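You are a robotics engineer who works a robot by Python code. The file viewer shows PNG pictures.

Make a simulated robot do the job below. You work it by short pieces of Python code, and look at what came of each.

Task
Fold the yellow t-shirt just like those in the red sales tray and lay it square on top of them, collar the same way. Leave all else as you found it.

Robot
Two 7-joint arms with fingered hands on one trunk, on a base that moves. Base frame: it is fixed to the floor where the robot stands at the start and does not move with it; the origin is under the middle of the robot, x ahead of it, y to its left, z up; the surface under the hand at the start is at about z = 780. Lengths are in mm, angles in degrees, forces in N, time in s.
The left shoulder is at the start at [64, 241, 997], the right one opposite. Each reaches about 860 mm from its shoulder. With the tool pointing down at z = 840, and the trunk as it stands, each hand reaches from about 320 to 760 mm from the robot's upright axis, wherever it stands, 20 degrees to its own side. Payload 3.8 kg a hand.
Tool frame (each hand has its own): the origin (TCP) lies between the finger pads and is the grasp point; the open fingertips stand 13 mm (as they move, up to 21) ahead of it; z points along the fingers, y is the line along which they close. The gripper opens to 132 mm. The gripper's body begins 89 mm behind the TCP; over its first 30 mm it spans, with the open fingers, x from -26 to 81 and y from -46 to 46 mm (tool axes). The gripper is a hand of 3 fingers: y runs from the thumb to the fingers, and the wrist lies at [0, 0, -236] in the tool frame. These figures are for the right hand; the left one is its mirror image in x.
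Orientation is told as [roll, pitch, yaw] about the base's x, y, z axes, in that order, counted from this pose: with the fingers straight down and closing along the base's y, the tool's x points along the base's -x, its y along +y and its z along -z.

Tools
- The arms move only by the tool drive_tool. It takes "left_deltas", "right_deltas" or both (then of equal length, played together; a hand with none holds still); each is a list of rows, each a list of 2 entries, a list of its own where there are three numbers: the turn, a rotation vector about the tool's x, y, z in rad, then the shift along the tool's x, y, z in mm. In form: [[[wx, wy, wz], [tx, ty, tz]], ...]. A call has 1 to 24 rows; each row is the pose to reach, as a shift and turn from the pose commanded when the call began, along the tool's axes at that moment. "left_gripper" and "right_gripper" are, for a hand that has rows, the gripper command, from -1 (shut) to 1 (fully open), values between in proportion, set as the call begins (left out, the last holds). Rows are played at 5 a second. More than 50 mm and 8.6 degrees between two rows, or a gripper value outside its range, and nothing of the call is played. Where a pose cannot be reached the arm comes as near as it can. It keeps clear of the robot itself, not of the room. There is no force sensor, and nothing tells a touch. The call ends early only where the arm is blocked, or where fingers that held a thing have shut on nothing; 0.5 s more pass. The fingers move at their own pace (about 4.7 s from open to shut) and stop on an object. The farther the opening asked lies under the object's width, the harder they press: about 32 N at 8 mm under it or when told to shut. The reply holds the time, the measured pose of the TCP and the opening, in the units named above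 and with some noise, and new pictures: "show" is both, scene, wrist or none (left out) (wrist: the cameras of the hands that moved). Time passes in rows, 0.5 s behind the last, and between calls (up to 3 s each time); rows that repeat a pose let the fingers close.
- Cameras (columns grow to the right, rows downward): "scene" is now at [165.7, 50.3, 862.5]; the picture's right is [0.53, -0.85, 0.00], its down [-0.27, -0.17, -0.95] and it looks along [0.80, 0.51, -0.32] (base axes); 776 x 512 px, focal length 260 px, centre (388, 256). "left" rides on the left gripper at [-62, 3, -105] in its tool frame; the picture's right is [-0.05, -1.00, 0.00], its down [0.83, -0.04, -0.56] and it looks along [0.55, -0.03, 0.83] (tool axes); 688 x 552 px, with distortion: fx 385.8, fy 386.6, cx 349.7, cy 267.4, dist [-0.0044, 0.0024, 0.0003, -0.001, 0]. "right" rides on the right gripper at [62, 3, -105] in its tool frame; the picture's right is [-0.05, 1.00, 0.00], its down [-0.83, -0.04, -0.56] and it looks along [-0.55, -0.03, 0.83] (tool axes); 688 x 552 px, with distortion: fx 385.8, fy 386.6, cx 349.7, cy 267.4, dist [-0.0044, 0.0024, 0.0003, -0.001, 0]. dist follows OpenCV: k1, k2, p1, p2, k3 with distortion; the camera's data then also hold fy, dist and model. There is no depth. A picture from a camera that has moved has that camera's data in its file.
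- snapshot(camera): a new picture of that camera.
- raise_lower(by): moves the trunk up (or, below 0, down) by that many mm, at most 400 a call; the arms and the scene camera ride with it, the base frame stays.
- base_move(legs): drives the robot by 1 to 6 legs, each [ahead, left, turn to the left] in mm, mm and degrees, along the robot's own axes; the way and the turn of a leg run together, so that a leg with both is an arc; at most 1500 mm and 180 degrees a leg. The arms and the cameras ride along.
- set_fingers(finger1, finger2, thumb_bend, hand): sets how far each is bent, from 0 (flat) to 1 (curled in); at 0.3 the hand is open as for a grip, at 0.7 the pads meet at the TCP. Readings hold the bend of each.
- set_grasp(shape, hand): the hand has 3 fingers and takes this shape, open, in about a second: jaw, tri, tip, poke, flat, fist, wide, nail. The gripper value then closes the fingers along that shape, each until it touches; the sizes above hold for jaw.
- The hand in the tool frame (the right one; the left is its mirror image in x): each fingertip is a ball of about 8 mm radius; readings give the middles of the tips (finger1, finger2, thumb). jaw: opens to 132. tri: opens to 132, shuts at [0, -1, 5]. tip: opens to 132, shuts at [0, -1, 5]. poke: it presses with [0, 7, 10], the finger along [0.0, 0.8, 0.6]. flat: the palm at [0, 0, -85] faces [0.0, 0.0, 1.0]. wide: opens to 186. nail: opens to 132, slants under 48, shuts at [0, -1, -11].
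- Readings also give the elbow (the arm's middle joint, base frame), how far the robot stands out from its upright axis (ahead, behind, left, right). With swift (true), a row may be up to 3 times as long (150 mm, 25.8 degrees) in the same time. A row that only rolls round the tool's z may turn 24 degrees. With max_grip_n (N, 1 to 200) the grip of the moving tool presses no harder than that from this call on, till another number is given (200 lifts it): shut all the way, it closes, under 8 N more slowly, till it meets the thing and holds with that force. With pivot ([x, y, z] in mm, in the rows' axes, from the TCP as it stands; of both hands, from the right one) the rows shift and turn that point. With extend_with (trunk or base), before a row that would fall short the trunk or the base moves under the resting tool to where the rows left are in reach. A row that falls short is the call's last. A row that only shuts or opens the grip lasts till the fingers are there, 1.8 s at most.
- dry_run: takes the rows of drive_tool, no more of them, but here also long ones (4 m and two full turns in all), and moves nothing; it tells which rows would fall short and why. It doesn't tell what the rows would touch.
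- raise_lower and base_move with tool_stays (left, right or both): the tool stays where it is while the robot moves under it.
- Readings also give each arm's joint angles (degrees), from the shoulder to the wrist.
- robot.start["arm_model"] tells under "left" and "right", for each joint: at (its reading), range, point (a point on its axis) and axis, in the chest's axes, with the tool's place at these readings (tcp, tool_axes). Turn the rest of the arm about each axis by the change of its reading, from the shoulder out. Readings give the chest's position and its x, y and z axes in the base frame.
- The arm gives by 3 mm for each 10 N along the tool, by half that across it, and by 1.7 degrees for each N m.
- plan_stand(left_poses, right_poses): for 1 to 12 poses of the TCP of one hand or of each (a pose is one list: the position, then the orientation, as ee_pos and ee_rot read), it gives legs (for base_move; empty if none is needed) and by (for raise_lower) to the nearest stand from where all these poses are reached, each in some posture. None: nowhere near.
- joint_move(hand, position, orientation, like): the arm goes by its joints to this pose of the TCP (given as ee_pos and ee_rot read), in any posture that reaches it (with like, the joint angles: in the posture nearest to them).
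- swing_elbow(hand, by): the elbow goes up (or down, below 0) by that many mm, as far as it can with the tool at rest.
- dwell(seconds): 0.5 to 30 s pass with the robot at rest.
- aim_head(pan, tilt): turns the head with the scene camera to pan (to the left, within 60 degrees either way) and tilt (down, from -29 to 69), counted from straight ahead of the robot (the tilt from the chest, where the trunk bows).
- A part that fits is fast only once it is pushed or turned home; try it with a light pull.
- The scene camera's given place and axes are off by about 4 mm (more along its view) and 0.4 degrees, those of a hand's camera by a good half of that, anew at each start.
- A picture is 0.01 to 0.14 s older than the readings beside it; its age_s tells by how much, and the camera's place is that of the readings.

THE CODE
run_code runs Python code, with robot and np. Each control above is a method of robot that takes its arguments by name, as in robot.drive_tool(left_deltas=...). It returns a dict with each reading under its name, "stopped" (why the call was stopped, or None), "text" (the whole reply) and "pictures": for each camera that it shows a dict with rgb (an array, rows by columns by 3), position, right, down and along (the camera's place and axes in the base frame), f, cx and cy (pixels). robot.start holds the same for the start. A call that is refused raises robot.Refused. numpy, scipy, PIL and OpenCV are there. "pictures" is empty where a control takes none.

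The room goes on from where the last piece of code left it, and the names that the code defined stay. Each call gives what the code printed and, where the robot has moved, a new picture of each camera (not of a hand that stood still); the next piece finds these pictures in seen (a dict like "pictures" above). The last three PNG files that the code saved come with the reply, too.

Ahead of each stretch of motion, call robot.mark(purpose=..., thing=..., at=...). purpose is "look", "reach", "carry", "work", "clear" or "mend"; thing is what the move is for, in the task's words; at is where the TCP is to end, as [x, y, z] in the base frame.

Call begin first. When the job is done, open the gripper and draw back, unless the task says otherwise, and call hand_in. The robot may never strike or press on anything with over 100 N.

Request:
begin()

```text
The code runs in /workdir/runs/start0.
time: 0.0
left_ee_pos: [346.6, 368.7, 914.1]
left_ee_rot: [0.0, 0.0, -0.3]
left_finger_gap: 132.0
left_shape: jaw
left_bend: [0.3, 0.3, 0.3]
left_fingertips: [[-11.6, 74.2, 5.1], [11.9, 74.1, 4.3], [-0.1, -75.0, 3.9]]
left_joint angles: [-43.5, 102.6, 99.6, 123.6, -65.8, 101.0, -46.7]
left_elbow: [117.9, 548.8, 1082.1]
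right_ee_pos: [367.7, 43.7, 1008.8]
right_ee_rot: [-0.1, -0.4, -0.3]
right_finger_gap: 132.0
right_shape: jaw
right_bend: [0.3, 0.3, 0.3]
right_fingertips: [[12.1, 74.3, 4.9], [-11.5, 73.4, 5.3], [0.2, -75.2, 4.1]]
right_joint angles: [153.2, 41.0, -72.4, 98.8, 123.9, -98.0, 6.0]
right_elbow: [371.0, -249.1, 1188.2]
trunk travel left (down, up): [-293.0, 189.0]
robot x, y, heading: [4.3, -1.9, -0.2]
stands out: [450.0, 290.0, 620.0, 310.0]
chest position: [56.5, -0.0, 995.4]
chest axes: [[0.8393, 0.0, -0.5437], [0.0, 1.0, 0.0], [0.5437, 0.0, 0.8393]]
head pan, tilt: [32.2, 18.4]
at 0 s; pictures: scene, right, left
```

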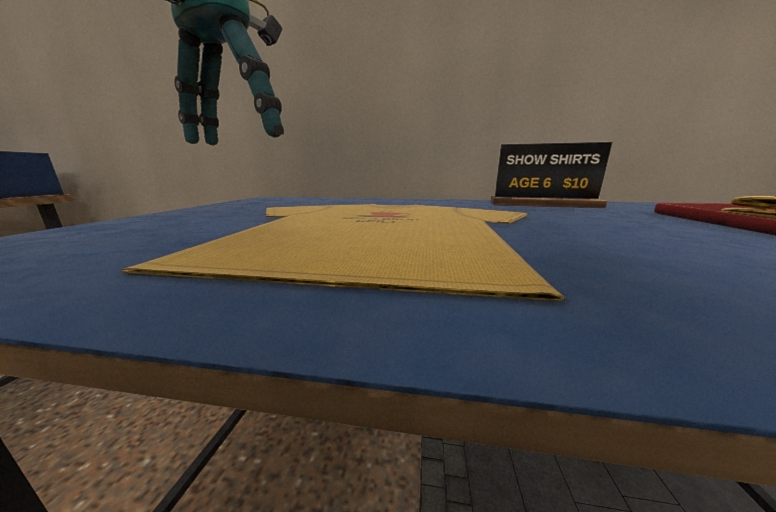

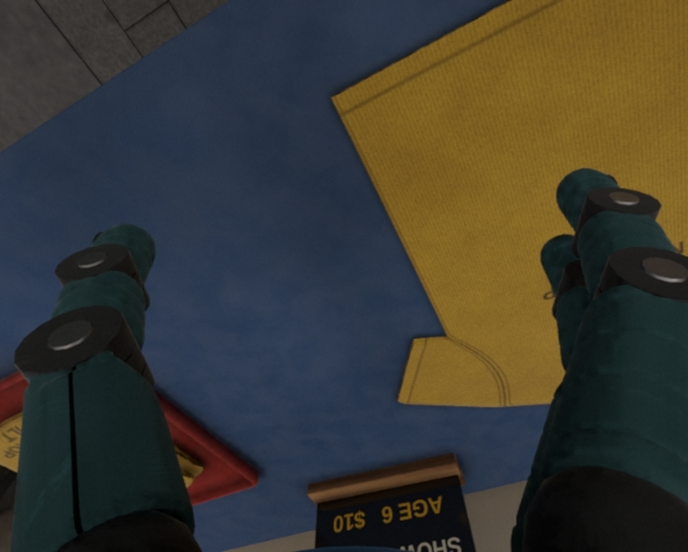

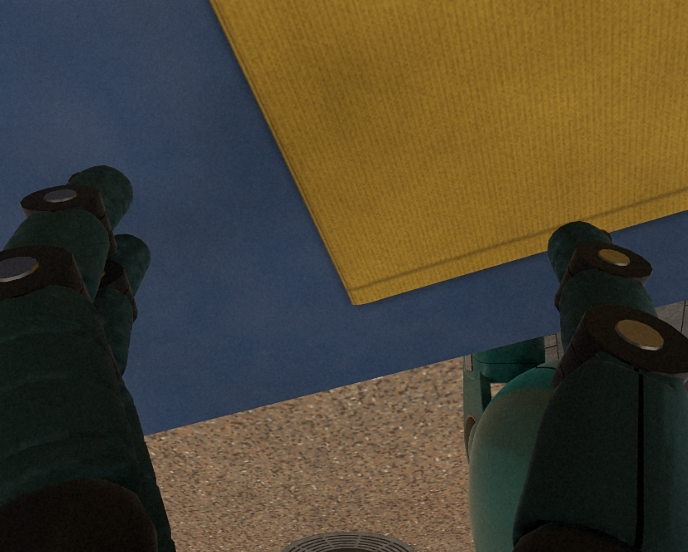

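```python
import json, os
s=robot.start
for k,v in s.items():
    if k=='pictures':
        for c,p in v.items():
            print(c,{kk:(vv if kk!='rgb' else vv.shape) for kk,vv in p.items()})
    elif k!='text': print(k,v)
print(os.listdir('.'))
print([m for m in dir(robot) if not m.startswith('_')])
```

```text
stopped None
time 0.0
left_ee_pos [346.6, 368.7, 914.1]
left_ee_rot [0.0, 0.0, -0.3]
left_finger_gap 132.0
left_shape jaw
left_bend [0.3, 0.3, 0.3]
left_fingertips [[-11.6, 74.2, 5.1], [11.9, 74.1, 4.3], [-0.1, -75.0, 3.9]]
left_joint angles [-43.5, 102.6, 99.6, 123.6, -65.8, 101.0, -46.7]
left_elbow [117.9, 548.8, 1082.1]
right_ee_pos [367.7, 43.7, 1008.8]
right_ee_rot [-0.1, -0.4, -0.3]
right_finger_gap 132.0
right_shape jaw
right_bend [0.3, 0.3, 0.3]
right_fingertips [[12.1, 74.3, 4.9], [-11.5, 73.4, 5.3], [0.2, -75.2, 4.1]]
right_joint angles [153.2, 41.0, -72.4, 98.8, 123.9, -98.0, 6.0]
right_elbow [371.0, -249.1, 1188.2]
trunk travel left (down, up) [-293.0, 189.0]
robot x, y, heading [4.3, -1.9, -0.2]
stands out [450.0, 290.0, 620.0, 310.0]
chest position [56.5, -0.0, 995.4]
chest axes [[0.8393, 0.0, -0.5437], [0.0, 1.0, 0.0], [0.5437, 0.0, 0.8393]]
head pan, tilt [32.2, 18.4]
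scene {'position': array([165.7,  50.3, 862.5]), 'right': array([ 0.5327, -0.8463,  0.    ]), 'down': array([-0.2671, -0.1681, -0.9489]), 'along': array([ 0.803 ,  0.5055, -0.3156]), 'f': 260.0, 'cx': 388.0, 'cy': 256.0, 'age_s': 0.045, 'rgb': (512, 776, 3)}
right {'position': array([ 304.9,   47.1, 1111.4]), 'right': array([ 0.0568,  0.9984, -0.0014]), 'down': array([ 0.8264, -0.0461,  0.5612]), 'along': array([ 0.5602, -0.033 , -0.8277]), 'f': 385.8, 'cx': 349.7, 'cy': 267.4, 'fy': 386.6, 'dist': array([-0.0044,  0.0024,  0.0003, -0.001 ,  0.    ]), 'model': 'radial', 'age_s': 0.045, 'rgb': (552, 688, 3)}
left {'position': array([ 410. ,  370.2, 1018.6]), 'right': array([ 4.670e-02, -9.989e-01,  1.000e-04]), 'down': array([-0.8306, -0.0388,  0.5554]), 'along': array([-0.5548, -0.026 , -0.8316]), 'f': 385.8, 'cx': 349.7, 'cy': 267.4, 'fy': 386.6, 'dist': array([-0.0044,  0.0024,  0.0003, -0.001 ,  0.    ]), 'model': 'radial', 'age_s': 0.045, 'rgb': (552, 688, 3)}
arm_model {'left': {'at': [-43.45, 102.56, 99.56, 123.58, -65.78, 100.96, -46.72], 'range': [[-66.0, 170.0], [-23.0, 147.0], [-147.0, 147.0], [2.0, 144.0], [-164.0, 164.0], [-115.0, 115.0], [-172.0, 172.0]], 'point': [[20.0, 173.9, 0.0], [6.0, 241.3, 5.3], [0.6, 335.0, 28.4], [4.5, 548.8, 106.4], [59.2, 505.5, 177.6], [159.1, 368.6, 288.2], [189.0, 368.6, 242.0]], 'axis': [[0.0, -0.9553, -0.2955], [0.7259, 0.2033, -0.6571], [0.0555, -0.9695, -0.2386], [0.8296, 0.1777, -0.5292], [-0.4935, 0.6767, -0.5464], [0.5784, 0.7245, 0.3749], [-0.5438, 0.0, 0.8392]], 'slides': [False, False, False, False, False, False, False], 'tcp': [287.6, 368.6, 89.8], 'tool_axes': [[-0.8392, 0.005, -0.5438], [0.0042, 1.0, 0.0028], [0.5438, 0.0, -0.8392]]}, 'right': {'at': [153.21, 41.04, -72.43, 98.83, 123.89, -98.0, 5.97], 'range': [[-66.0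, 170.0], [-23.0, 147.0], [-147.0, 147.0], [2.0, 144.0], [-164.0, 164.0], [-115.0, 115.0], [-172.0, 172.0]], 'point': [[20.0, -173.9, 0.0], [29.2, -231.5, 36.9], [69.1, -245.5, 123.9], [159.3, -249.4, 332.8], [155.9, -155.4, 365.8], [123.9, 44.1, 378.1], [154.2, 44.0, 332.1]], 'axis': [[0.0, -0.9553, 0.2955], [0.8926, -0.1332, -0.4306], [0.4123, -0.1451, 0.8994], [-0.906, -0.169, 0.388], [-0.1578, 0.9856, 0.0607], [0.8312, 0.0994, 0.547], [0.5499, -0.0017, -0.8353]], 'slides': [False, False, False, False, False, False, False], 'tcp': [253.9, 43.7, 180.7], 'tool_axes': [[-0.8352, 0.0047, -0.5499], [0.0048, 1.0, 0.0012], [0.5499, -0.0017, -0.8353]]}}
['now.json', '.link', '.new', '.mark', '.shown', 'printed.txt', 'pics']
['Refused', 'start']
at 0 s; pictures: none, as the robot has not moved
```

```python
import cv2
from PIL import Image, ImageDraw
from scipy.spatial.transform import Rotation as Rot
np.set_printoptions(precision=1,suppress=True,linewidth=160)
def KD(p):
    K=np.array([[p['f'],0,p['cx']],[0,p.get('fy',p['f']),p['cy']],[0,0,1.]])
    return K,np.array(p.get('dist',np.zeros(5)),float)
def ray(p,u,v):
    K,D=KD(p)
    x,y=cv2.undistortPoints(np.array([[[u,v]]],float),K,D)[0,0]
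    return x*np.array(p['right'])+y*np.array(p['down'])+np.array(p['along'])
def bp(p,u,v,z=780):
    d=ray(p,u,v); o=np.array(p['position']); return o+d*(z-o[2])/d[2]
def proj(p,P):
    P=np.atleast_2d(P)-np.array(p['position'])
    Rm=np.array([p['right'],p['down'],p['along']])
    C=P@Rm.T
    K,D=KD(p)
    x=C[:,0]/C[:,2]; y=C[:,1]/C[:,2]
    r2=x*x+y*y
    k=1+D[0]*r2+D[1]*r2**2+D[4]*r2**3
    xd=x*k+2*D[2]*x*y+D[3]*(r2+2*x*x); yd=y*k+D[2]*(r2+2*y*y)+2*D[3]*x*y
    uv=np.stack([K[0,0]*xd+K[0,2],K[1,1]*yd+K[1,2]],1)
    uv[(C[:,2]<=1)|(r2>5)]=-1e4
    return uv
def tri(obs):
    A=np.zeros((3,3));b=np.zeros(3)
    for p,u,v in obs:
        d=ray(p,u,v);d/=np.linalg.norm(d);M=np.eye(3)-np.outer(d,d);A+=M;b+=M@np.array(p['position'])
    X=np.linalg.solve(A,b)
    return X,[np.round(proj(p,X)[0]-[u,v],1) for p,u,v in obs]
def ortho(p,xr=(150,1000),yr=(-500,700),z=780,s=1.0,grid=100,gain=1.4):
    xs=np.arange(xr[1],xr[0],-1/s); ys=np.arange(yr[1],yr[0],-1/s)
    Y,X=np.meshgrid(ys,xs)
    uv=proj(p,np.stack([X.ravel(),Y.ravel(),np.full(X.size,z)],1)).astype(np.float32)
    im=cv2.remap(p['rgb'],uv[:,0].reshape(X.shape),uv[:,1].reshape(X.shape),cv2.INTER_CUBIC)
    im=np.clip(im*gain,0,255).astype(np.uint8)
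    if grid:
        for x in range(int(np.ceil(xr[0]/grid)*grid),int(xr[1]),grid):
            r=int((xr[1]-x)*s); cv2.line(im,(0,r),(im.shape[1],r),(200,200,200),1); cv2.putText(im,str(x),(2,r-2),0,0.4,(255,255,255),1)
        for y in range(int(np.ceil(yr[0]/grid)*grid),int(yr[1]),grid):
            c=int((yr[1]-y)*s); cv2.line(im,(c,0),(c,im.shape[0]),(200,200,200),1); cv2.putText(im,str(y),(c+2,12),0,0.4,(255,255,255),1)
    return im
def save(im,n): Image.fromarray(im).save(n)
def crop(p,box,k=3,n='crop.png',gain=1.3):
    im=p['rgb'][box[1]:box[3],box[0]:box[2]]
    im=cv2.resize(im,None,fx=k,fy=k,interpolation=cv2.INTER_CUBIC)
    im=np.clip(im*gain,0,255).astype(np.uint8); save(im,n); return im
P0=robot.start['pictures']
sc,R0,L0=P0['scene'],P0['right'],P0['left']
print('hemR',tri([(sc,564,297),(R0,332,97)]))
print('hemL',tri([(sc,123,270),(L0,354,305)]))
print('sleeve',tri([(sc,527,214),(R0,398,403)]))
for n,u,v in [('hemR',332,97),('pit',446,336),('cuff lo',413,338),('cuff hi',398,403),('shoulder',510,406),('tray',258,479),('sign',308,487),('sign',458,456)]:
    print(n,bp(R0,u,v,783))
print(bp(L0,354,305,783),bp(L0,210,0,783),bp(L0,688,210,783))
print('table edge',bp(L0,146,436),bp(L0,470,354),bp(R0,0,150),bp(R0,228,0))
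a=ortho(R0);b=ortho(L0);c=ortho(sc)
save(a,'a.png');save(b,'b.png');save(c,'c.png')
```

```text
hemR (array([364.5,  31.4, 780.1]), [array([4. , 0.8]), array([ 2.8, -0. ])])
hemL (array([219.2, 357.1, 781.4]), [array([-3.7, -1.1]), array([ 1. , -2.9])])
sleeve (array([758.8,  89.9, 777.3]), [array([1.4, 0.1]), array([ 1.9, -0.1])])
hemR [363.8  29.3 783. ]
pit [630. 141. 783.]
cuff lo [631.1 102.6 783. ]
cuff hi [751.1  86.7 783. ]
shoulder [766.3 239.  783. ]
tray [ 935.8 -139.3  783. ]
sign [965.9 -60.6 783. ]
sign [885.7 180.8 783. ]
[217.6 357.8 783. ] [410.7 440.4 783. ] [309.6 138.2 783. ]
table edge [ 28.8 566.2 780. ] [164.9 253.2 780. ] [ 390.5 -259.8  780. ] [296.6 -39.  780. ]
at 0 s; pictures: a.png, b.png, c.png
```

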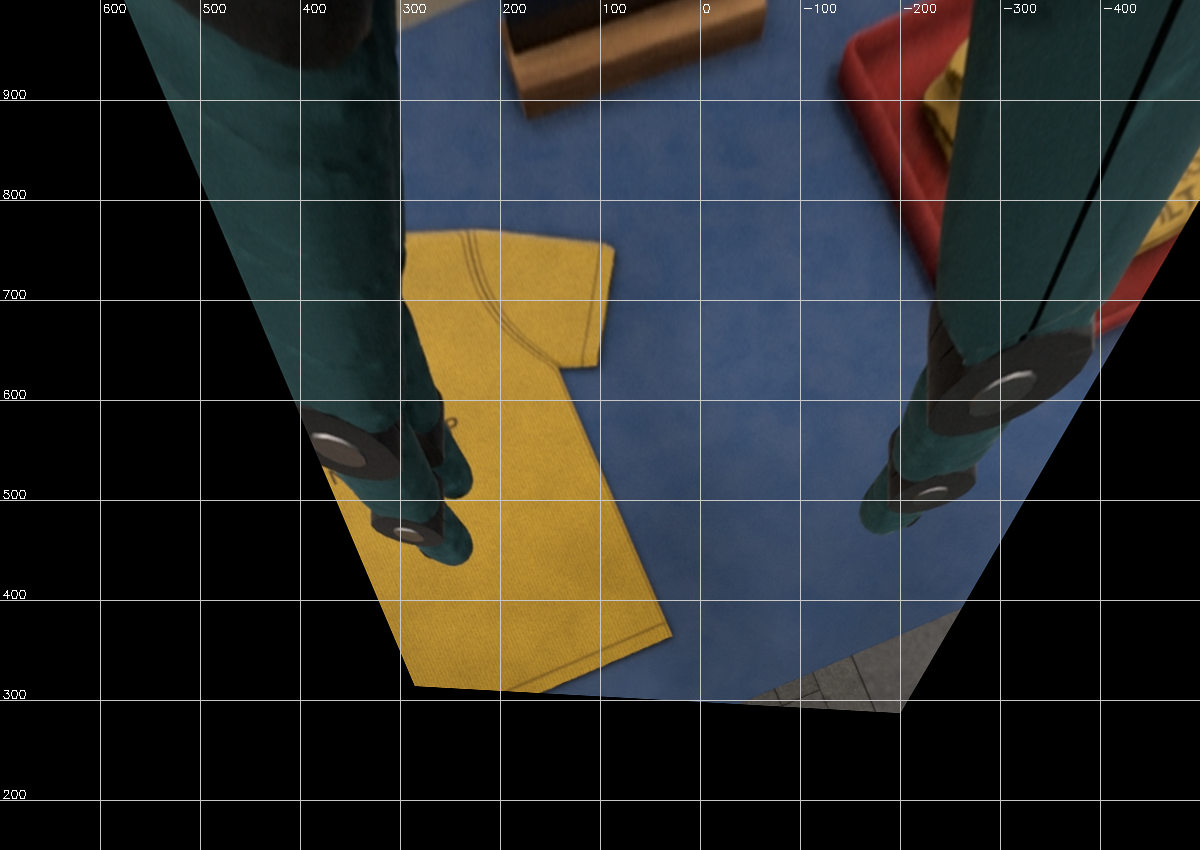

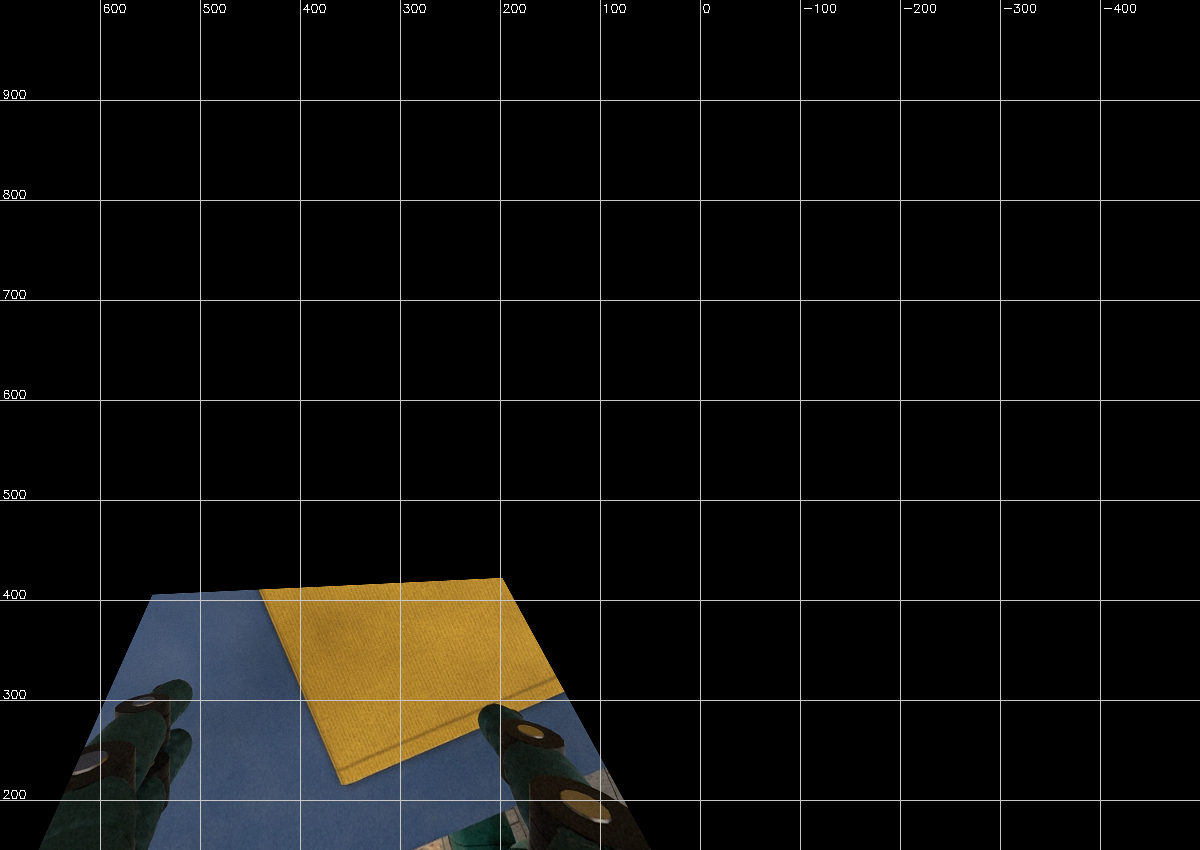

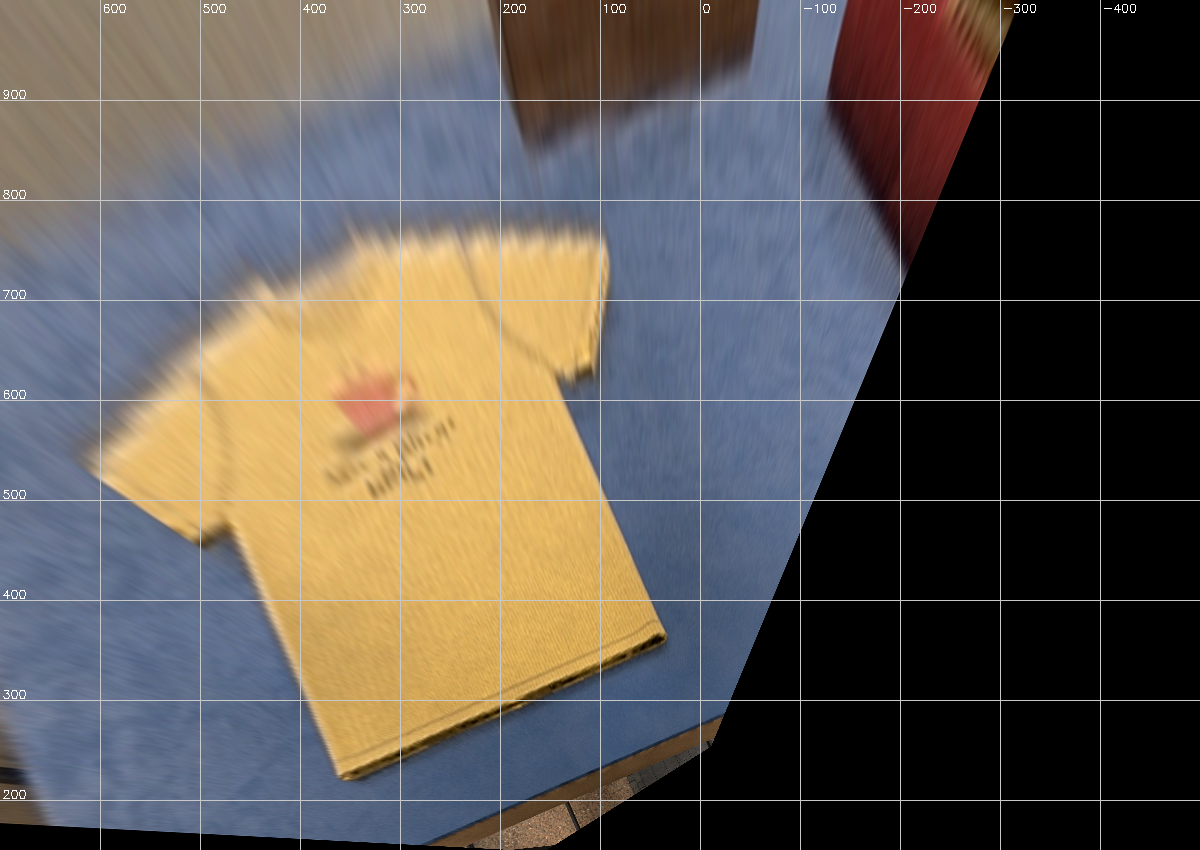

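```python
robot.mark(purpose="look",thing="folded shirts in the red sales tray",at=[368,44,1190])
r=robot.raise_lower(by=185)
print(r['text'])
r=robot.aim_head(pan=-15,tilt=22)
print(r['text'])
S1=r['pictures']['scene']
```

```text
time: 2.8
left_ee_pos: [347.8, 369.0, 1096.9]
left_ee_rot: [0.1, 0.2, -0.1]
left_finger_gap: 132.0
left_shape: jaw
left_bend: [0.3, 0.3, 0.3]
left_fingertips: [[-11.6, 74.2, 5.1], [11.9, 74.1, 4.3], [-0.1, -75.0, 3.9]]
left_joint angles: [-15.5, 124.8, 32.5, 111.2, -57.6, 82.8, -58.7]
left_elbow: [81.0, 500.9, 1356.1]
right_ee_pos: [369.0, 44.3, 1191.4]
right_ee_rot: [-0.1, 0.1, -0.2]
right_finger_gap: 132.0
right_shape: jaw
right_bend: [0.3, 0.3, 0.3]
right_fingertips: [[12.1, 74.3, 4.9], [-11.5, 73.4, 5.3], [0.2, -75.2, 4.1]]
right_joint angles: [113.4, 28.0, -53.4, 86.0, 107.0, -112.2, -1.0]
right_elbow: [333.8, -228.1, 1308.0]
trunk travel left (down, up): [-478.0, 4.0]
robot x, y, heading: [4.5, -1.9, -0.2]
stands out: [440.0, 280.0, 580.0, 310.0]
chest position: [-12.7, 0.4, 1180.4]
chest axes: [[0.9898, -0.0001, -0.1426], [0.0001, 1.0, -0.0004], [0.1426, 0.0004, 0.9898]]
head pan, tilt: [32.2, 18.4]
time: 4.4
left_ee_pos: [346.3, 368.5, 1098.7]
left_ee_rot: [0.2, 0.0, -0.2]
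left_finger_gap: 132.0
left_shape: jaw
left_bend: [0.3, 0.3, 0.3]
left_fingertips: [[-11.6, 74.2, 5.1], [11.9, 74.1, 4.3], [-0.1, -75.0, 3.9]]
left_joint angles: [-15.3, 124.6, 32.7, 111.3, -57.7, 83.0, -58.6]
left_elbow: [80.1, 502.0, 1355.9]
right_ee_pos: [367.6, 43.9, 1193.0]
right_ee_rot: [-0.1, -0.2, -0.1]
right_finger_gap: 132.0
right_shape: jaw
right_bend: [0.3, 0.3, 0.3]
right_fingertips: [[12.1, 74.3, 4.9], [-11.5, 73.4, 5.3], [0.2, -75.2, 4.1]]
right_joint angles: [113.6, 28.0, -53.4, 85.9, 107.0, -112.2, -1.0]
right_elbow: [334.1, -226.9, 1309.1]
trunk travel left (down, up): [-478.0, 4.0]
robot x, y, heading: [4.3, -1.9, -0.2]
stands out: [440.0, 280.0, 580.0, 310.0]
chest position: [-14.0, -0.1, 1180.6]
chest axes: [[0.99, 0.0, -0.141], [0.0, 1.0, 0.0], [0.141, 0.0, 0.99]]
head pan, tilt: [-14.9, 22.0]
at 4 s; pictures: scene, right, left
```

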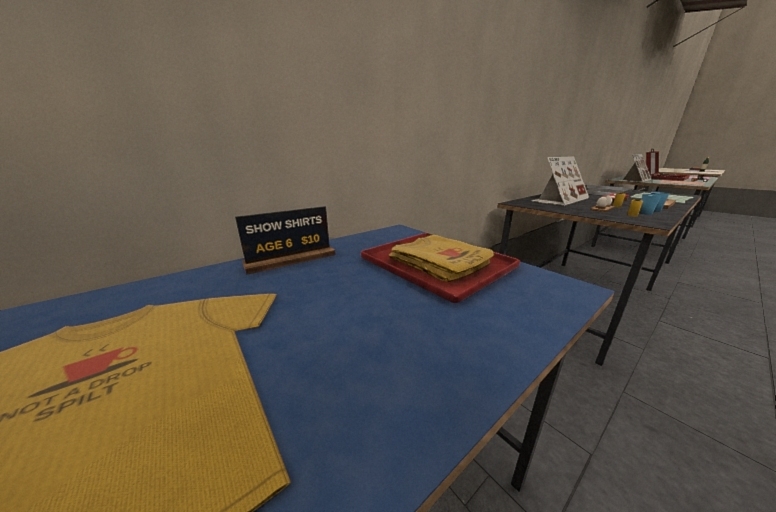

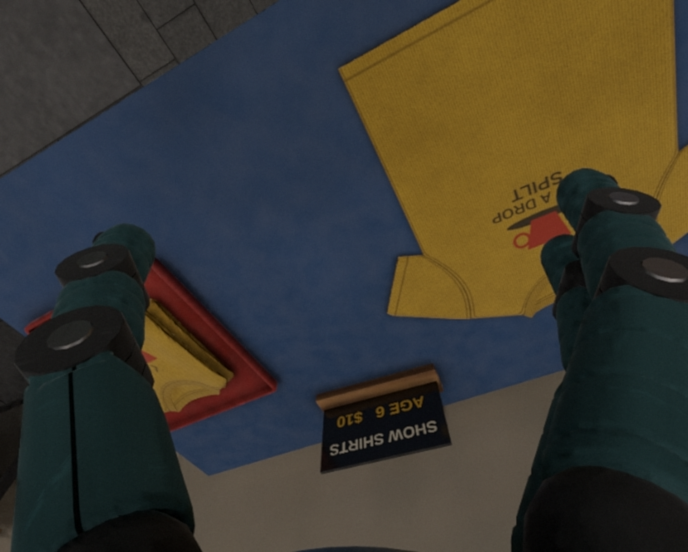

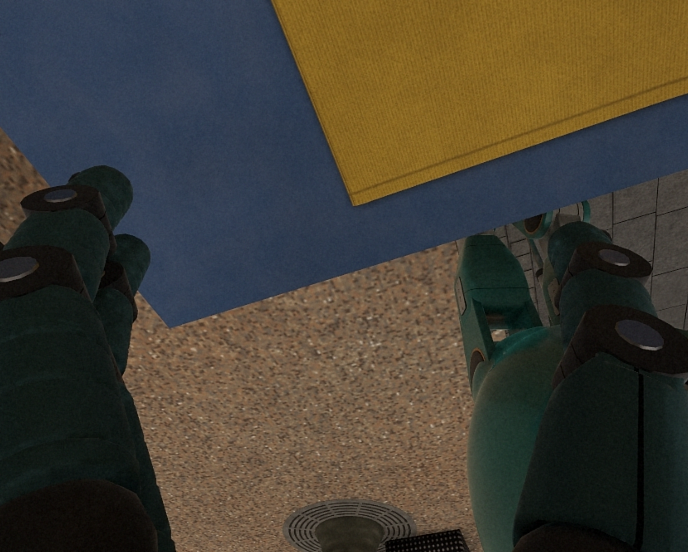

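```python
R1=seen['right'];L1=seen['left'];S1=seen['scene']
print({k:v for k,v in S1.items() if k!='rgb'})
crop(S1,(350,215,530,315),7,'a.png')
crop(R1,(100,260,300,450),5,'b.png',1.6)
save(ortho(S1,xr=(500,1150),yr=(-700,0),z=820,s=1.5),'c.png')
```

```text
{'position': array([ 199. ,  -24.2, 1075.3]), 'right': array([-0.3, -1. ,  0. ]), 'down': array([-0.4,  0.1, -0.9]), 'along': array([ 0.9, -0.2, -0.4]), 'f': 260.0, 'cx': 388.0, 'cy': 256.0, 'age_s': 0.03}
at 4 s; pictures: a.png, b.png, c.png
```

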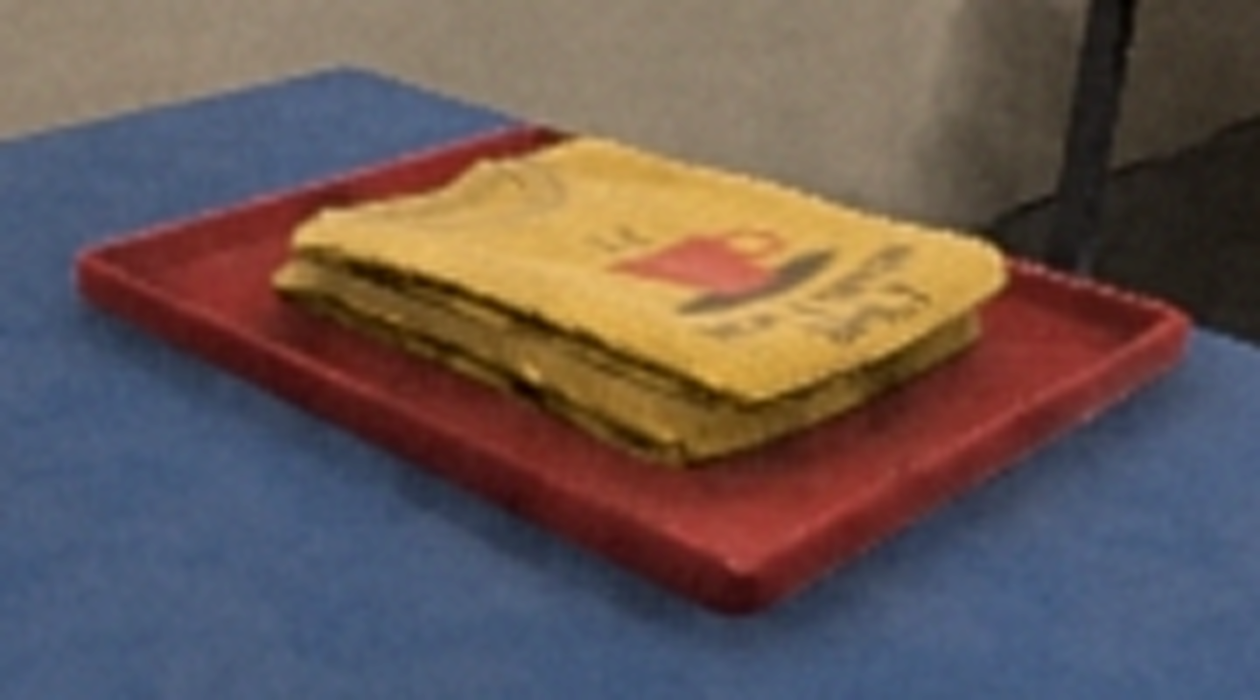

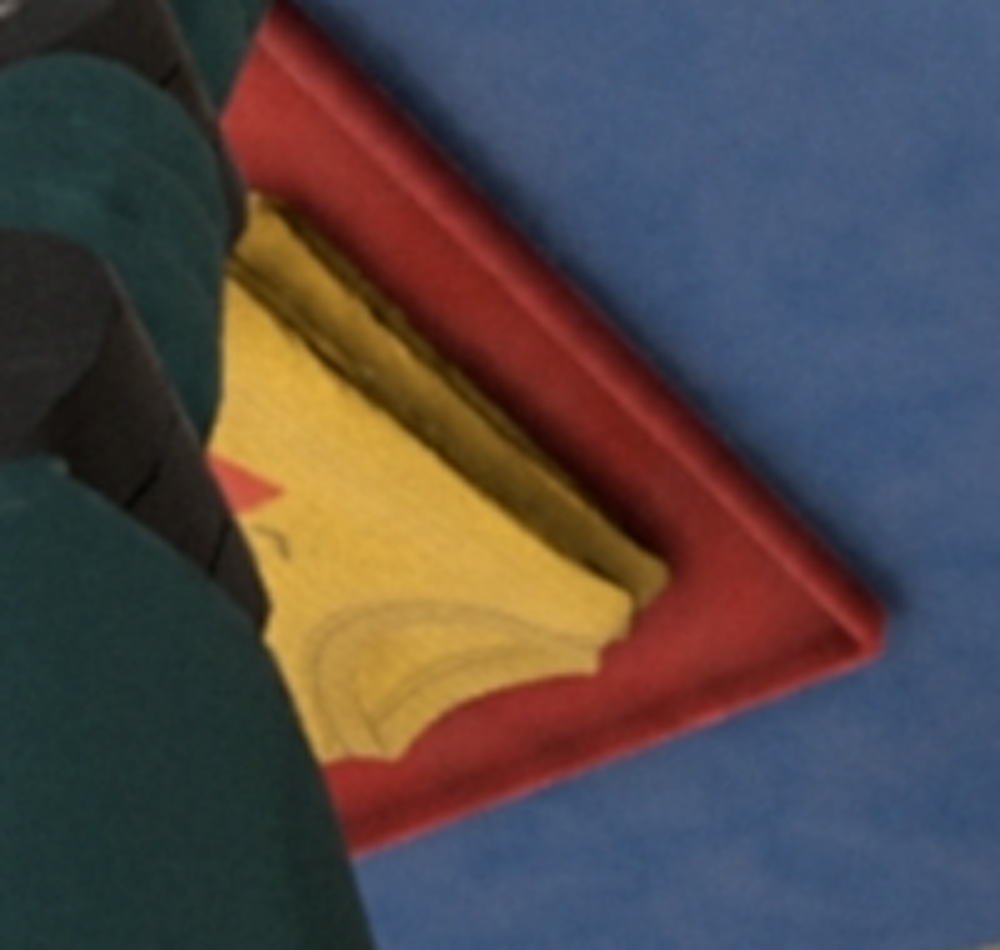

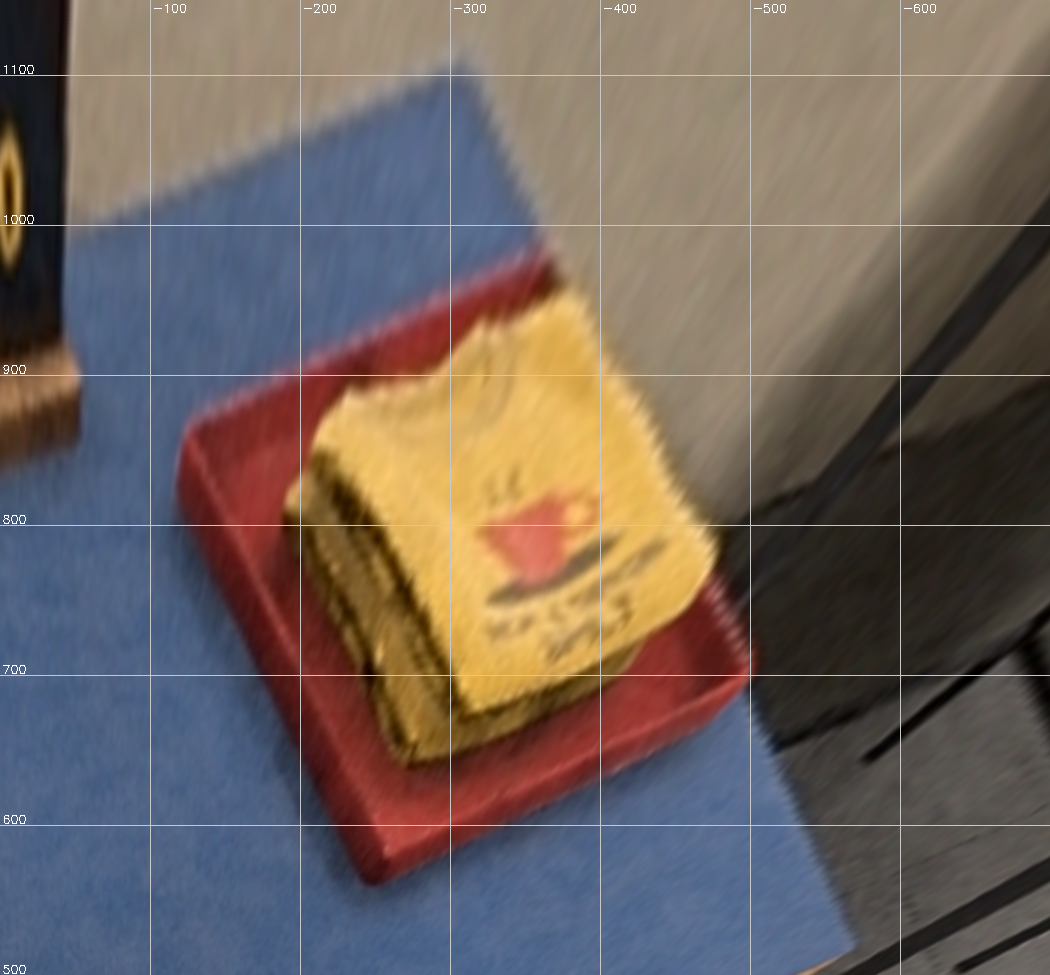

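```python
np.set_printoptions(precision=2,suppress=True,linewidth=160)
TH=np.radians(23.5)
RT=np.array([[np.cos(TH),-np.sin(TH),0],[np.sin(TH),np.cos(TH),0],[0,0,1]])
def W(u,v,z): return RT@np.array([u,v,z],float)
def T(P): return RT.T@np.array(P,float)
def orthoT(p,ur=(200,1050),vr=(-900,550),z=782,s=1.0,grid=100,gain=1.4):
    q=dict(p)
    for k in ('position','right','down','along'): q[k]=RT.T@np.array(p[k])
    return ortho(q,ur,vr,z,s,grid,gain)
crop(sc,(100,190,580,320),3,'a.png')
save(orthoT(S1),'b.png'); save(orthoT(R1),'c.png')
# sample points
def c1(x,y): return (S1,350+(x+.5)/7-.5,215+(y+.5)/7-.5)
def c2(x,y): return (R1,100+(x+.5)/5-.5,260+(y+.5)/5-.5)
for n,a,b in [('tray corner',(78,258),(882,650)),('neckL',(325,208),(597,672)),('neckR',(482,160),(395,760)),('cup tip',(606,268),(285,491)),('top shoulderL',(293,240),(634,605)),('low shoulder',(272,280),(668,575))]:
    X,e=tri([c1(*a),c2(*b)]); print(n,T(X),e)
```

```text
tray corner [ 794.27 -490.29  795.49] [array([ 0.2, -0.1]), array([ 0.3, -0.1])]
neckL [ 737.99 -580.79  813.87] [array([ 0.2, -0.1]), array([ 0.3, -0.1])]
neckR [ 747.44 -686.77  812.53] [array([ 0.6, -0.3]), array([ 1.2, -0.3])]
cup tip [ 603.69 -610.59  820.43] [array([ 0.5, -0.2]), array([ 1. , -0.2])]
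top shoulderL [ 710.68 -541.41  816.48] [array([ 0.3, -0.1]), array([ 0.6, -0.1])]
low shoulder [ 718.76 -537.29  797.57] [array([ 0.4, -0.2]), array([ 0.7, -0.2])]
at 4 s; pictures: a.png, b.png, c.png
```

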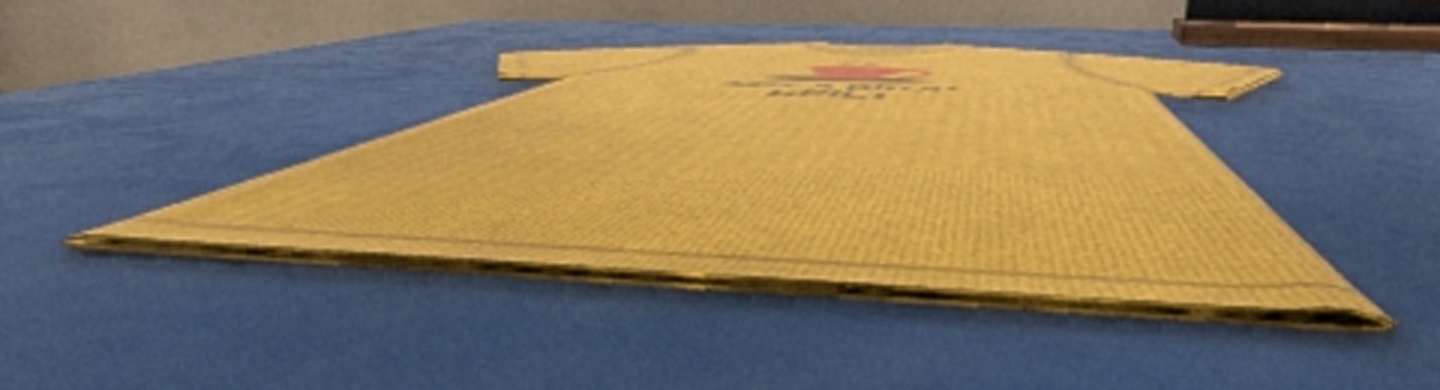

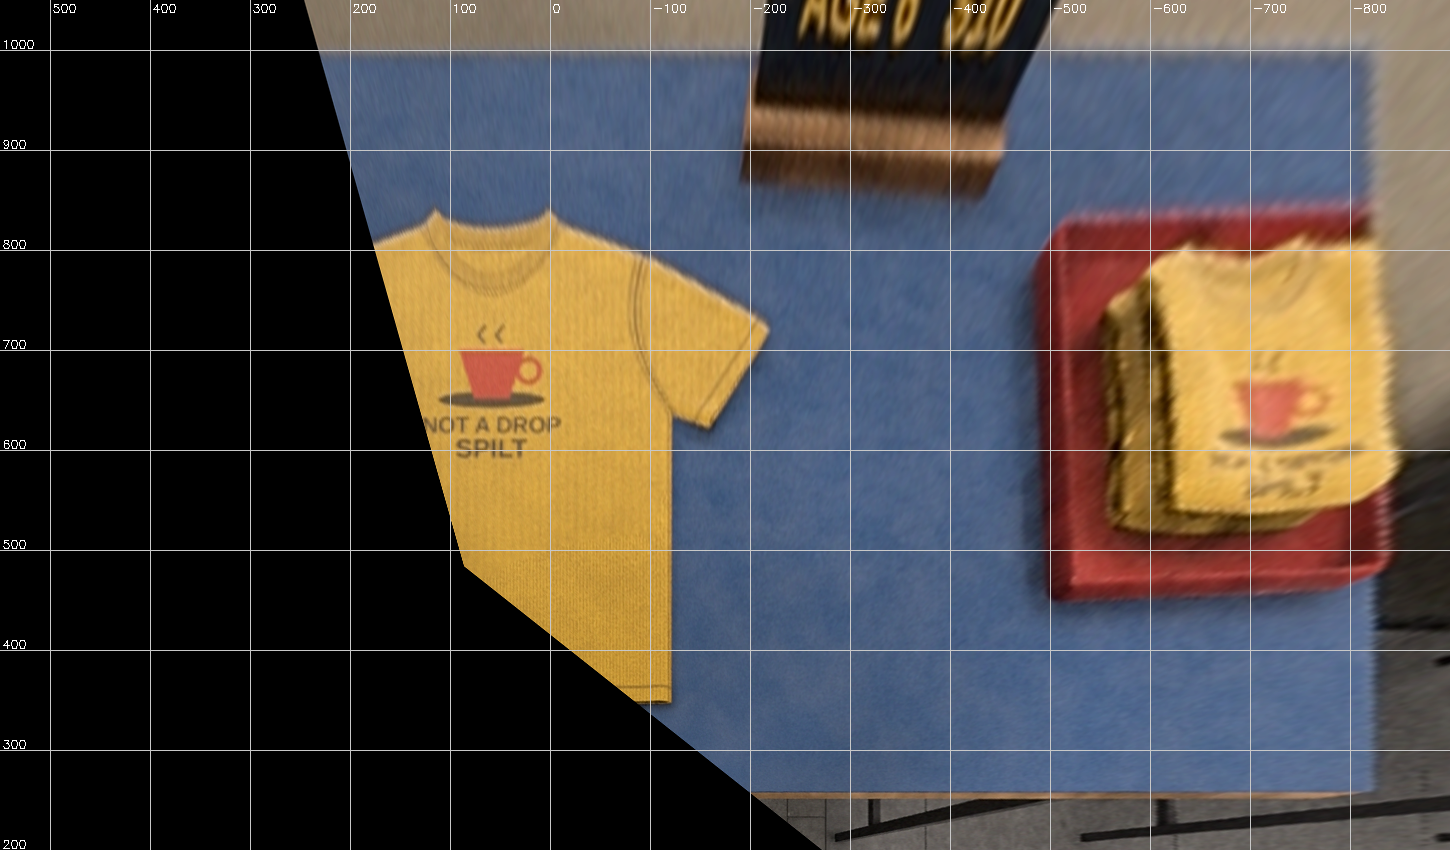

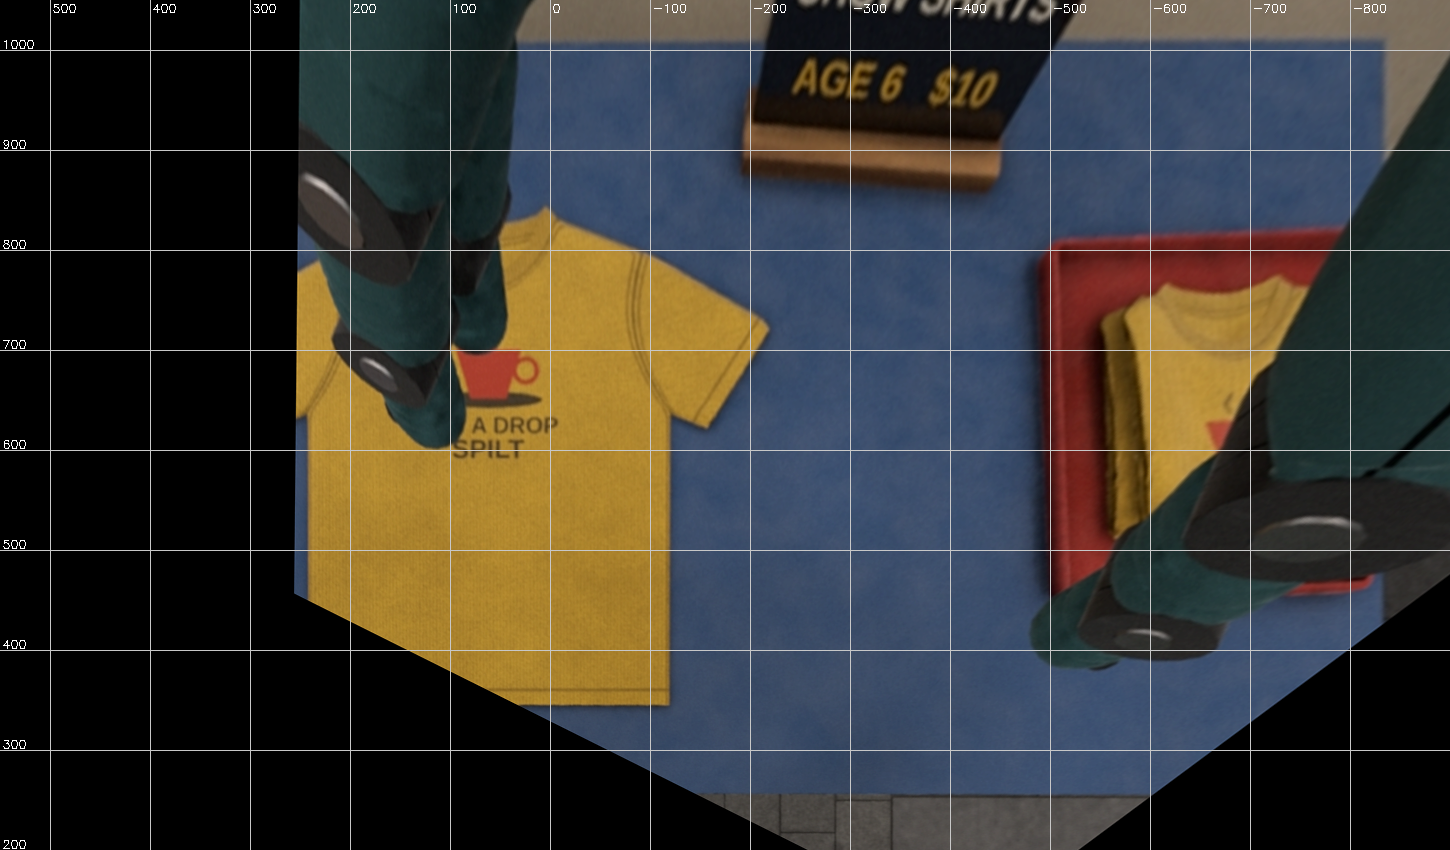

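```python
save(orthoT(S1,ur=(420,860),vr=(-840,-440),z=818,s=2.2,grid=50),'a.png')
crop(L1,(420,170,688,552),2.5,'b.png',2.0)
crop(L0,(420,290,688,552),3,'c.png',2.0)
print(T(bp(L1,170,327)),T(bp(L1,490,236,0)),bp(L1,490,236,0))
print(tri([(L0,508,340),(L1,487,236)]), tri([(L0,470,440),(L1,468,440)]))
for pos in ([785,-90,790],[760,-90,790],[720,-90,790],[680,-90,790]):
    p=W(*pos)
    print(pos,robot.plan_stand(right_poses=[[*p,0,0,23.5]])['text'])
```

```text
[254.43 561.28 780.  ] [-275.69  -52.03    0.  ] [-232.07 -157.64    0.  ]
(array([168.93, 196.38, 761.36]), [array([19.1, -2.3]), array([-13.1,   2.7])]) (array([-16348.86,  -6126.76,  -9637.12]), [array([-0.5,  1.3]), array([ 0.5, -1.3])])
[785, -90, 790] legs: [[150.0, 150.0, 0.0], [0.0, 0.0, 30.0]]
by: -100.0
[760, -90, 790] legs: [[150.0, 75.0, 0.0], [0.0, 0.0, 30.0]]
by: -100.0
[720, -90, 790] legs: [[150.0, 150.0, 0.0], [0.0, 0.0, 15.0]]
by: -100.0
[680, -90, 790] legs: [[150.0, 75.0, 0.0], [0.0, 0.0, 15.0]]
by: -100.0
at 4 s; pictures: scene, a.png, b.png, c.png
```

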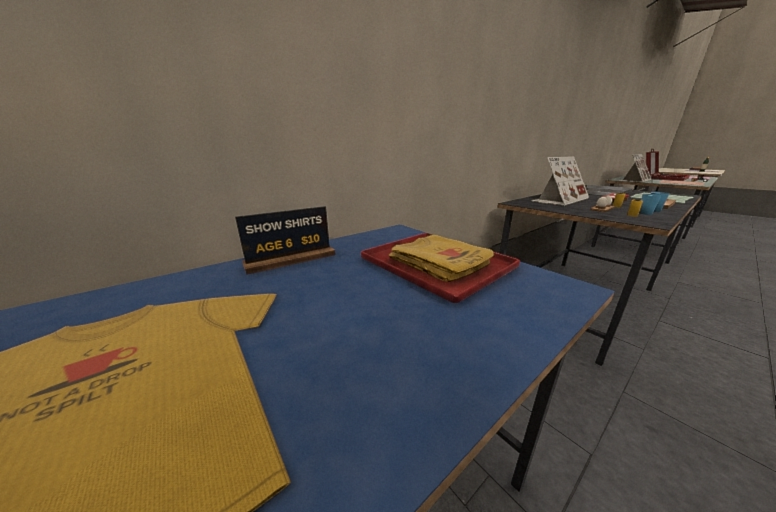

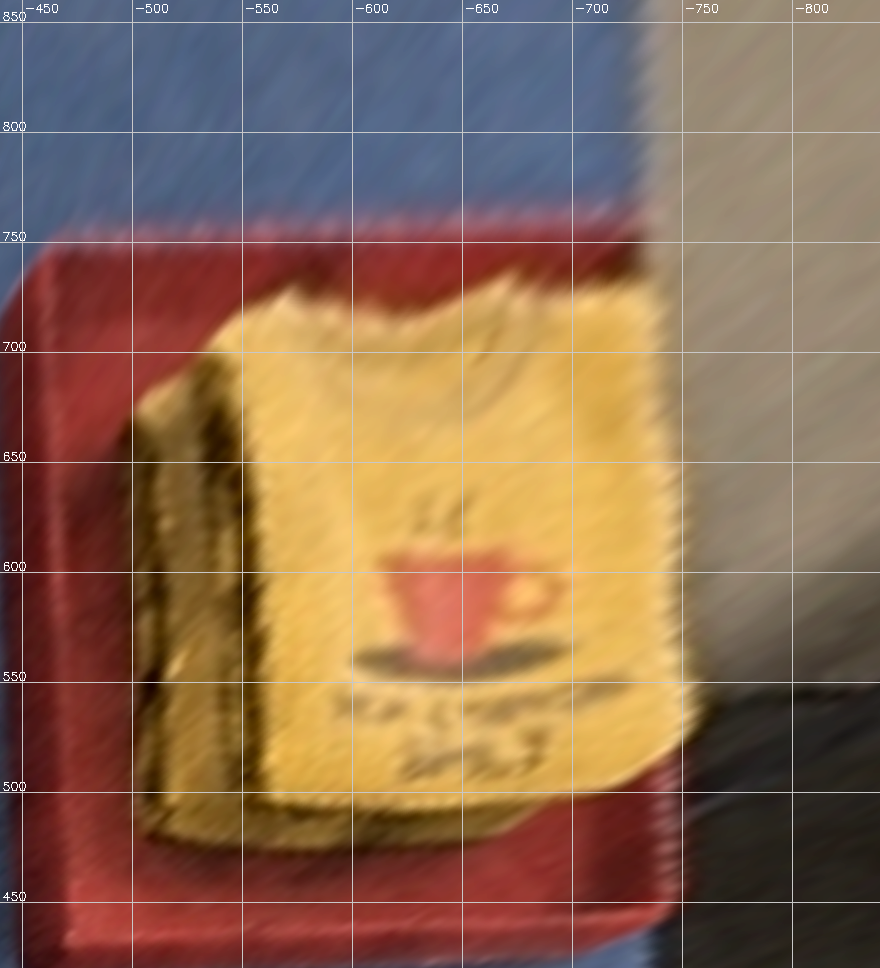

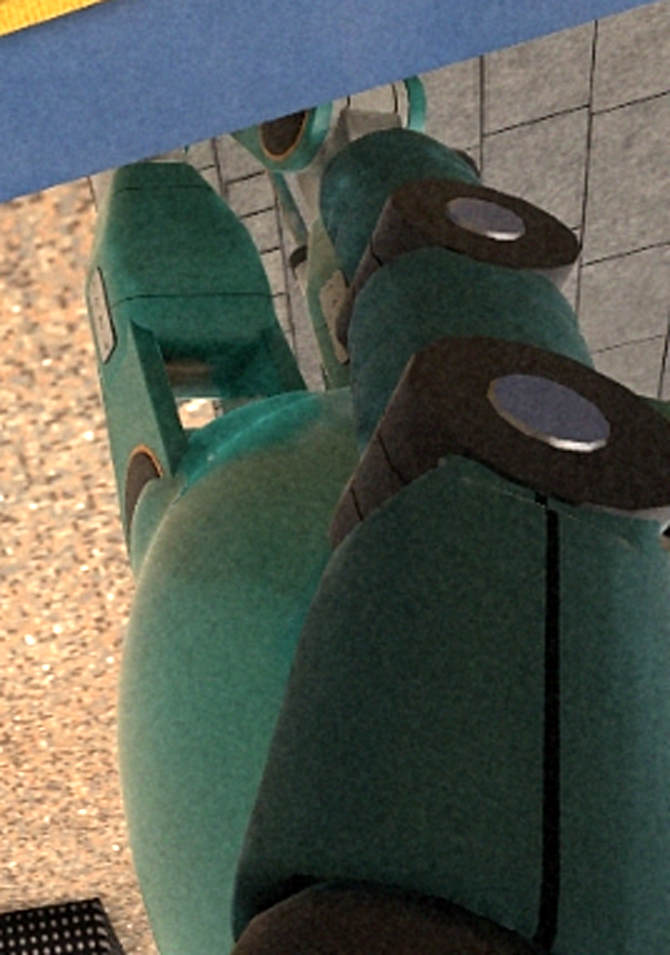

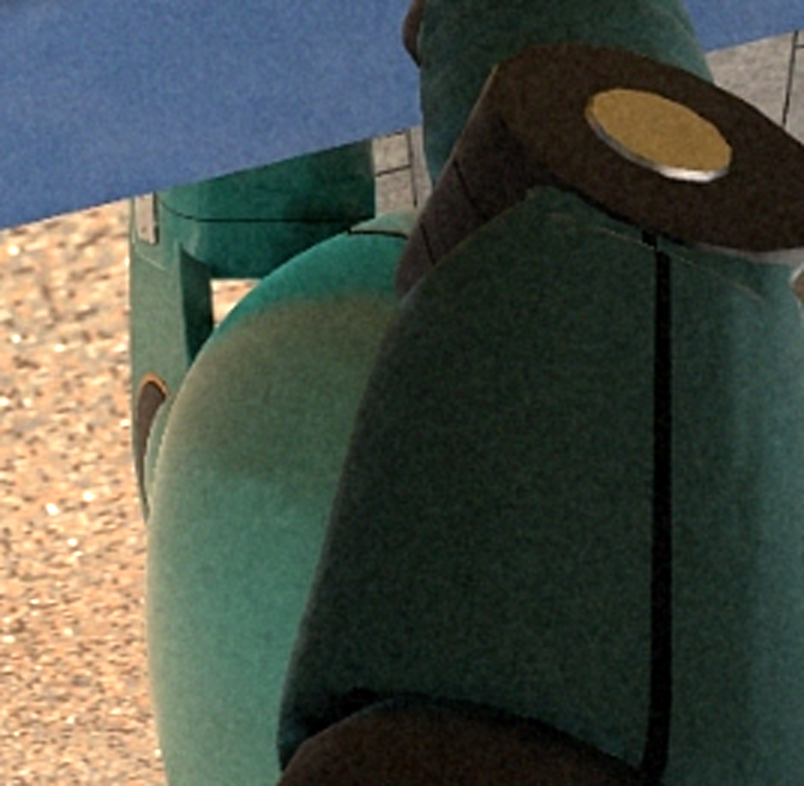

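```python
from scipy.optimize import least_squares
AM=robot.start['arm_model']
RD=np.diag([-1.,1,-1])
def rpy2R(e): return Rot.from_euler('xyz',e,degrees=True).as_matrix()@RD
def R2rpy(R): return Rot.from_matrix(R@RD.T).as_euler('xyz',degrees=True)
def rod(a,t):
    K=np.array([[0,-a[2],a[1]],[a[2],0,-a[0]],[-a[1],a[0],0]]); return np.eye(3)+np.sin(t)*K+(1-np.cos(t))*K@K
def fk(h,q,full=False):
    m=AM[h]; R=np.eye(3); t=np.zeros(3); pts=[]
    for i in range(7):
        a=np.array(m['axis'][i]); a=a/np.linalg.norm(a); p=np.array(m['point'][i])
        pts.append(R@p+t)
        Ri=rod(a,np.radians(q[i]-m['at'][i])); t=R@(p-Ri@p)+t; R=R@Ri
    P=R@np.array(m['tcp'])+t; Rt=R@np.array(m['tool_axes']).T
    return (P,Rt,pts) if full else (P,Rt)
def chest(zc):
    f=(zc-995.4)/(1180.6-995.4); x=56.5+f*(-14-56.5); b=np.radians(32.9+f*(8.1-32.9))
    return np.array([x,0,zc]),Rot.from_euler('y',b).as_matrix()
def ik(h,P,R,ch,q0,reg=0.02):
    c,Rc=ch; Pc=Rc.T@(P-c); Rr=Rc.T@R; rg=np.array(AM[h]['range'],float); q0=np.clip(q0,rg[:,0]+2.1,rg[:,1]-2.1)
    def f(q):
        p,r=fk(h,q); return np.r_[p-Pc,300*Rot.from_matrix(r@Rr.T).as_rotvec(),reg*(q-q0)]
    s=least_squares(f,q0,bounds=(rg[:,0]+2,rg[:,1]-2),max_nfev=60); return s.x,np.linalg.norm(s.fun[:6])
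for h,q in (('left',[-15.3,124.6,32.7,111.3,-57.7,83.0,-58.6]),('right',[113.6,28.0,-53.4,85.9,107.0,-112.2,-1.0])):
    c,Rc=chest(1180.6); p,r=fk(h,q); print(c+Rc@p,R2rpy(Rc@r))
q0=np.array([113.6,28.0,-53.4,85.9,107.0,-112.2,-1.0])
for zc in (995,1040,1090,1140,1180):
    out=[]
    for tilt in (0,15,30):
        q=q0.copy(); best=None
        for x in range(400,900,10):
            q,e=ik('right',np.array([x,-175,790.]),rpy2R([0,-tilt,0]),chest(zc),q)
            if e<2: best=x
            elif best: break
        out.append(best)
    print(zc,out)
for p,uv in ((L1,(550,326)),(L1,(510,340)),(L1,(468,440)),(L0,(555,365)),(L0,(500,385))):
    print([bp(p,*uv,z).round() for z in (900,800,700,600)])
```

```text
[ 346.28  368.36 1098.87] [ 0.17 -0.05 -0.2 ]
[ 367.64   44.46 1193.63] [-0.   -0.17 -0.15]
995 [720, 780, 840]
1040 [700, 760, 820]
1090 [680, 740, 790]
1140 [650, 710, 760]
1180 [620, 680, 730]
[array([145., 147., 900.]), array([ 58.,  74., 800.]), array([-30.,  -0., 700.]), array([-117.,  -74.,  600.])]
[array([123., 183., 900.]), array([ 28., 122., 800.]), array([-66.,  60., 700.]), array([-161.,   -1.,  600.])]
[array([-62., 188., 900.]), array([-218.,  128.,  800.]), array([-373.,   68.,  700.]), array([-529.,    8.,  600.])]
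[array([283., 273., 900.]), array([176., 190., 800.]), array([ 69., 108., 700.]), array([-38.,  26., 600.])]
[array([269., 294., 900.]), array([149., 229., 800.]), array([ 30., 164., 700.]), array([-89., 100., 600.])]
at 4 s; pictures: none, as the robot has not moved
```

```python
flat=orthoT(S1,ur=(560,860),vr=(-90,210),z=784,s=3,grid=50); save(flat,'a.png')
ims=[robot.snapshot(camera='scene')['pictures']['scene']['rgb'].astype(float) for i in range(6)]
S1m=dict(S1); S1m['rgb']=np.mean(ims,0).astype(np.uint8)
crop(S1m,(380,228,505,288),11,'b.png')
save(orthoT(S1m,ur=(420,860),vr=(-840,-440),z=822,s=2.2,grid=50),'c.png')
```

```text
at 4 s; pictures: a.png, b.png, c.png
```

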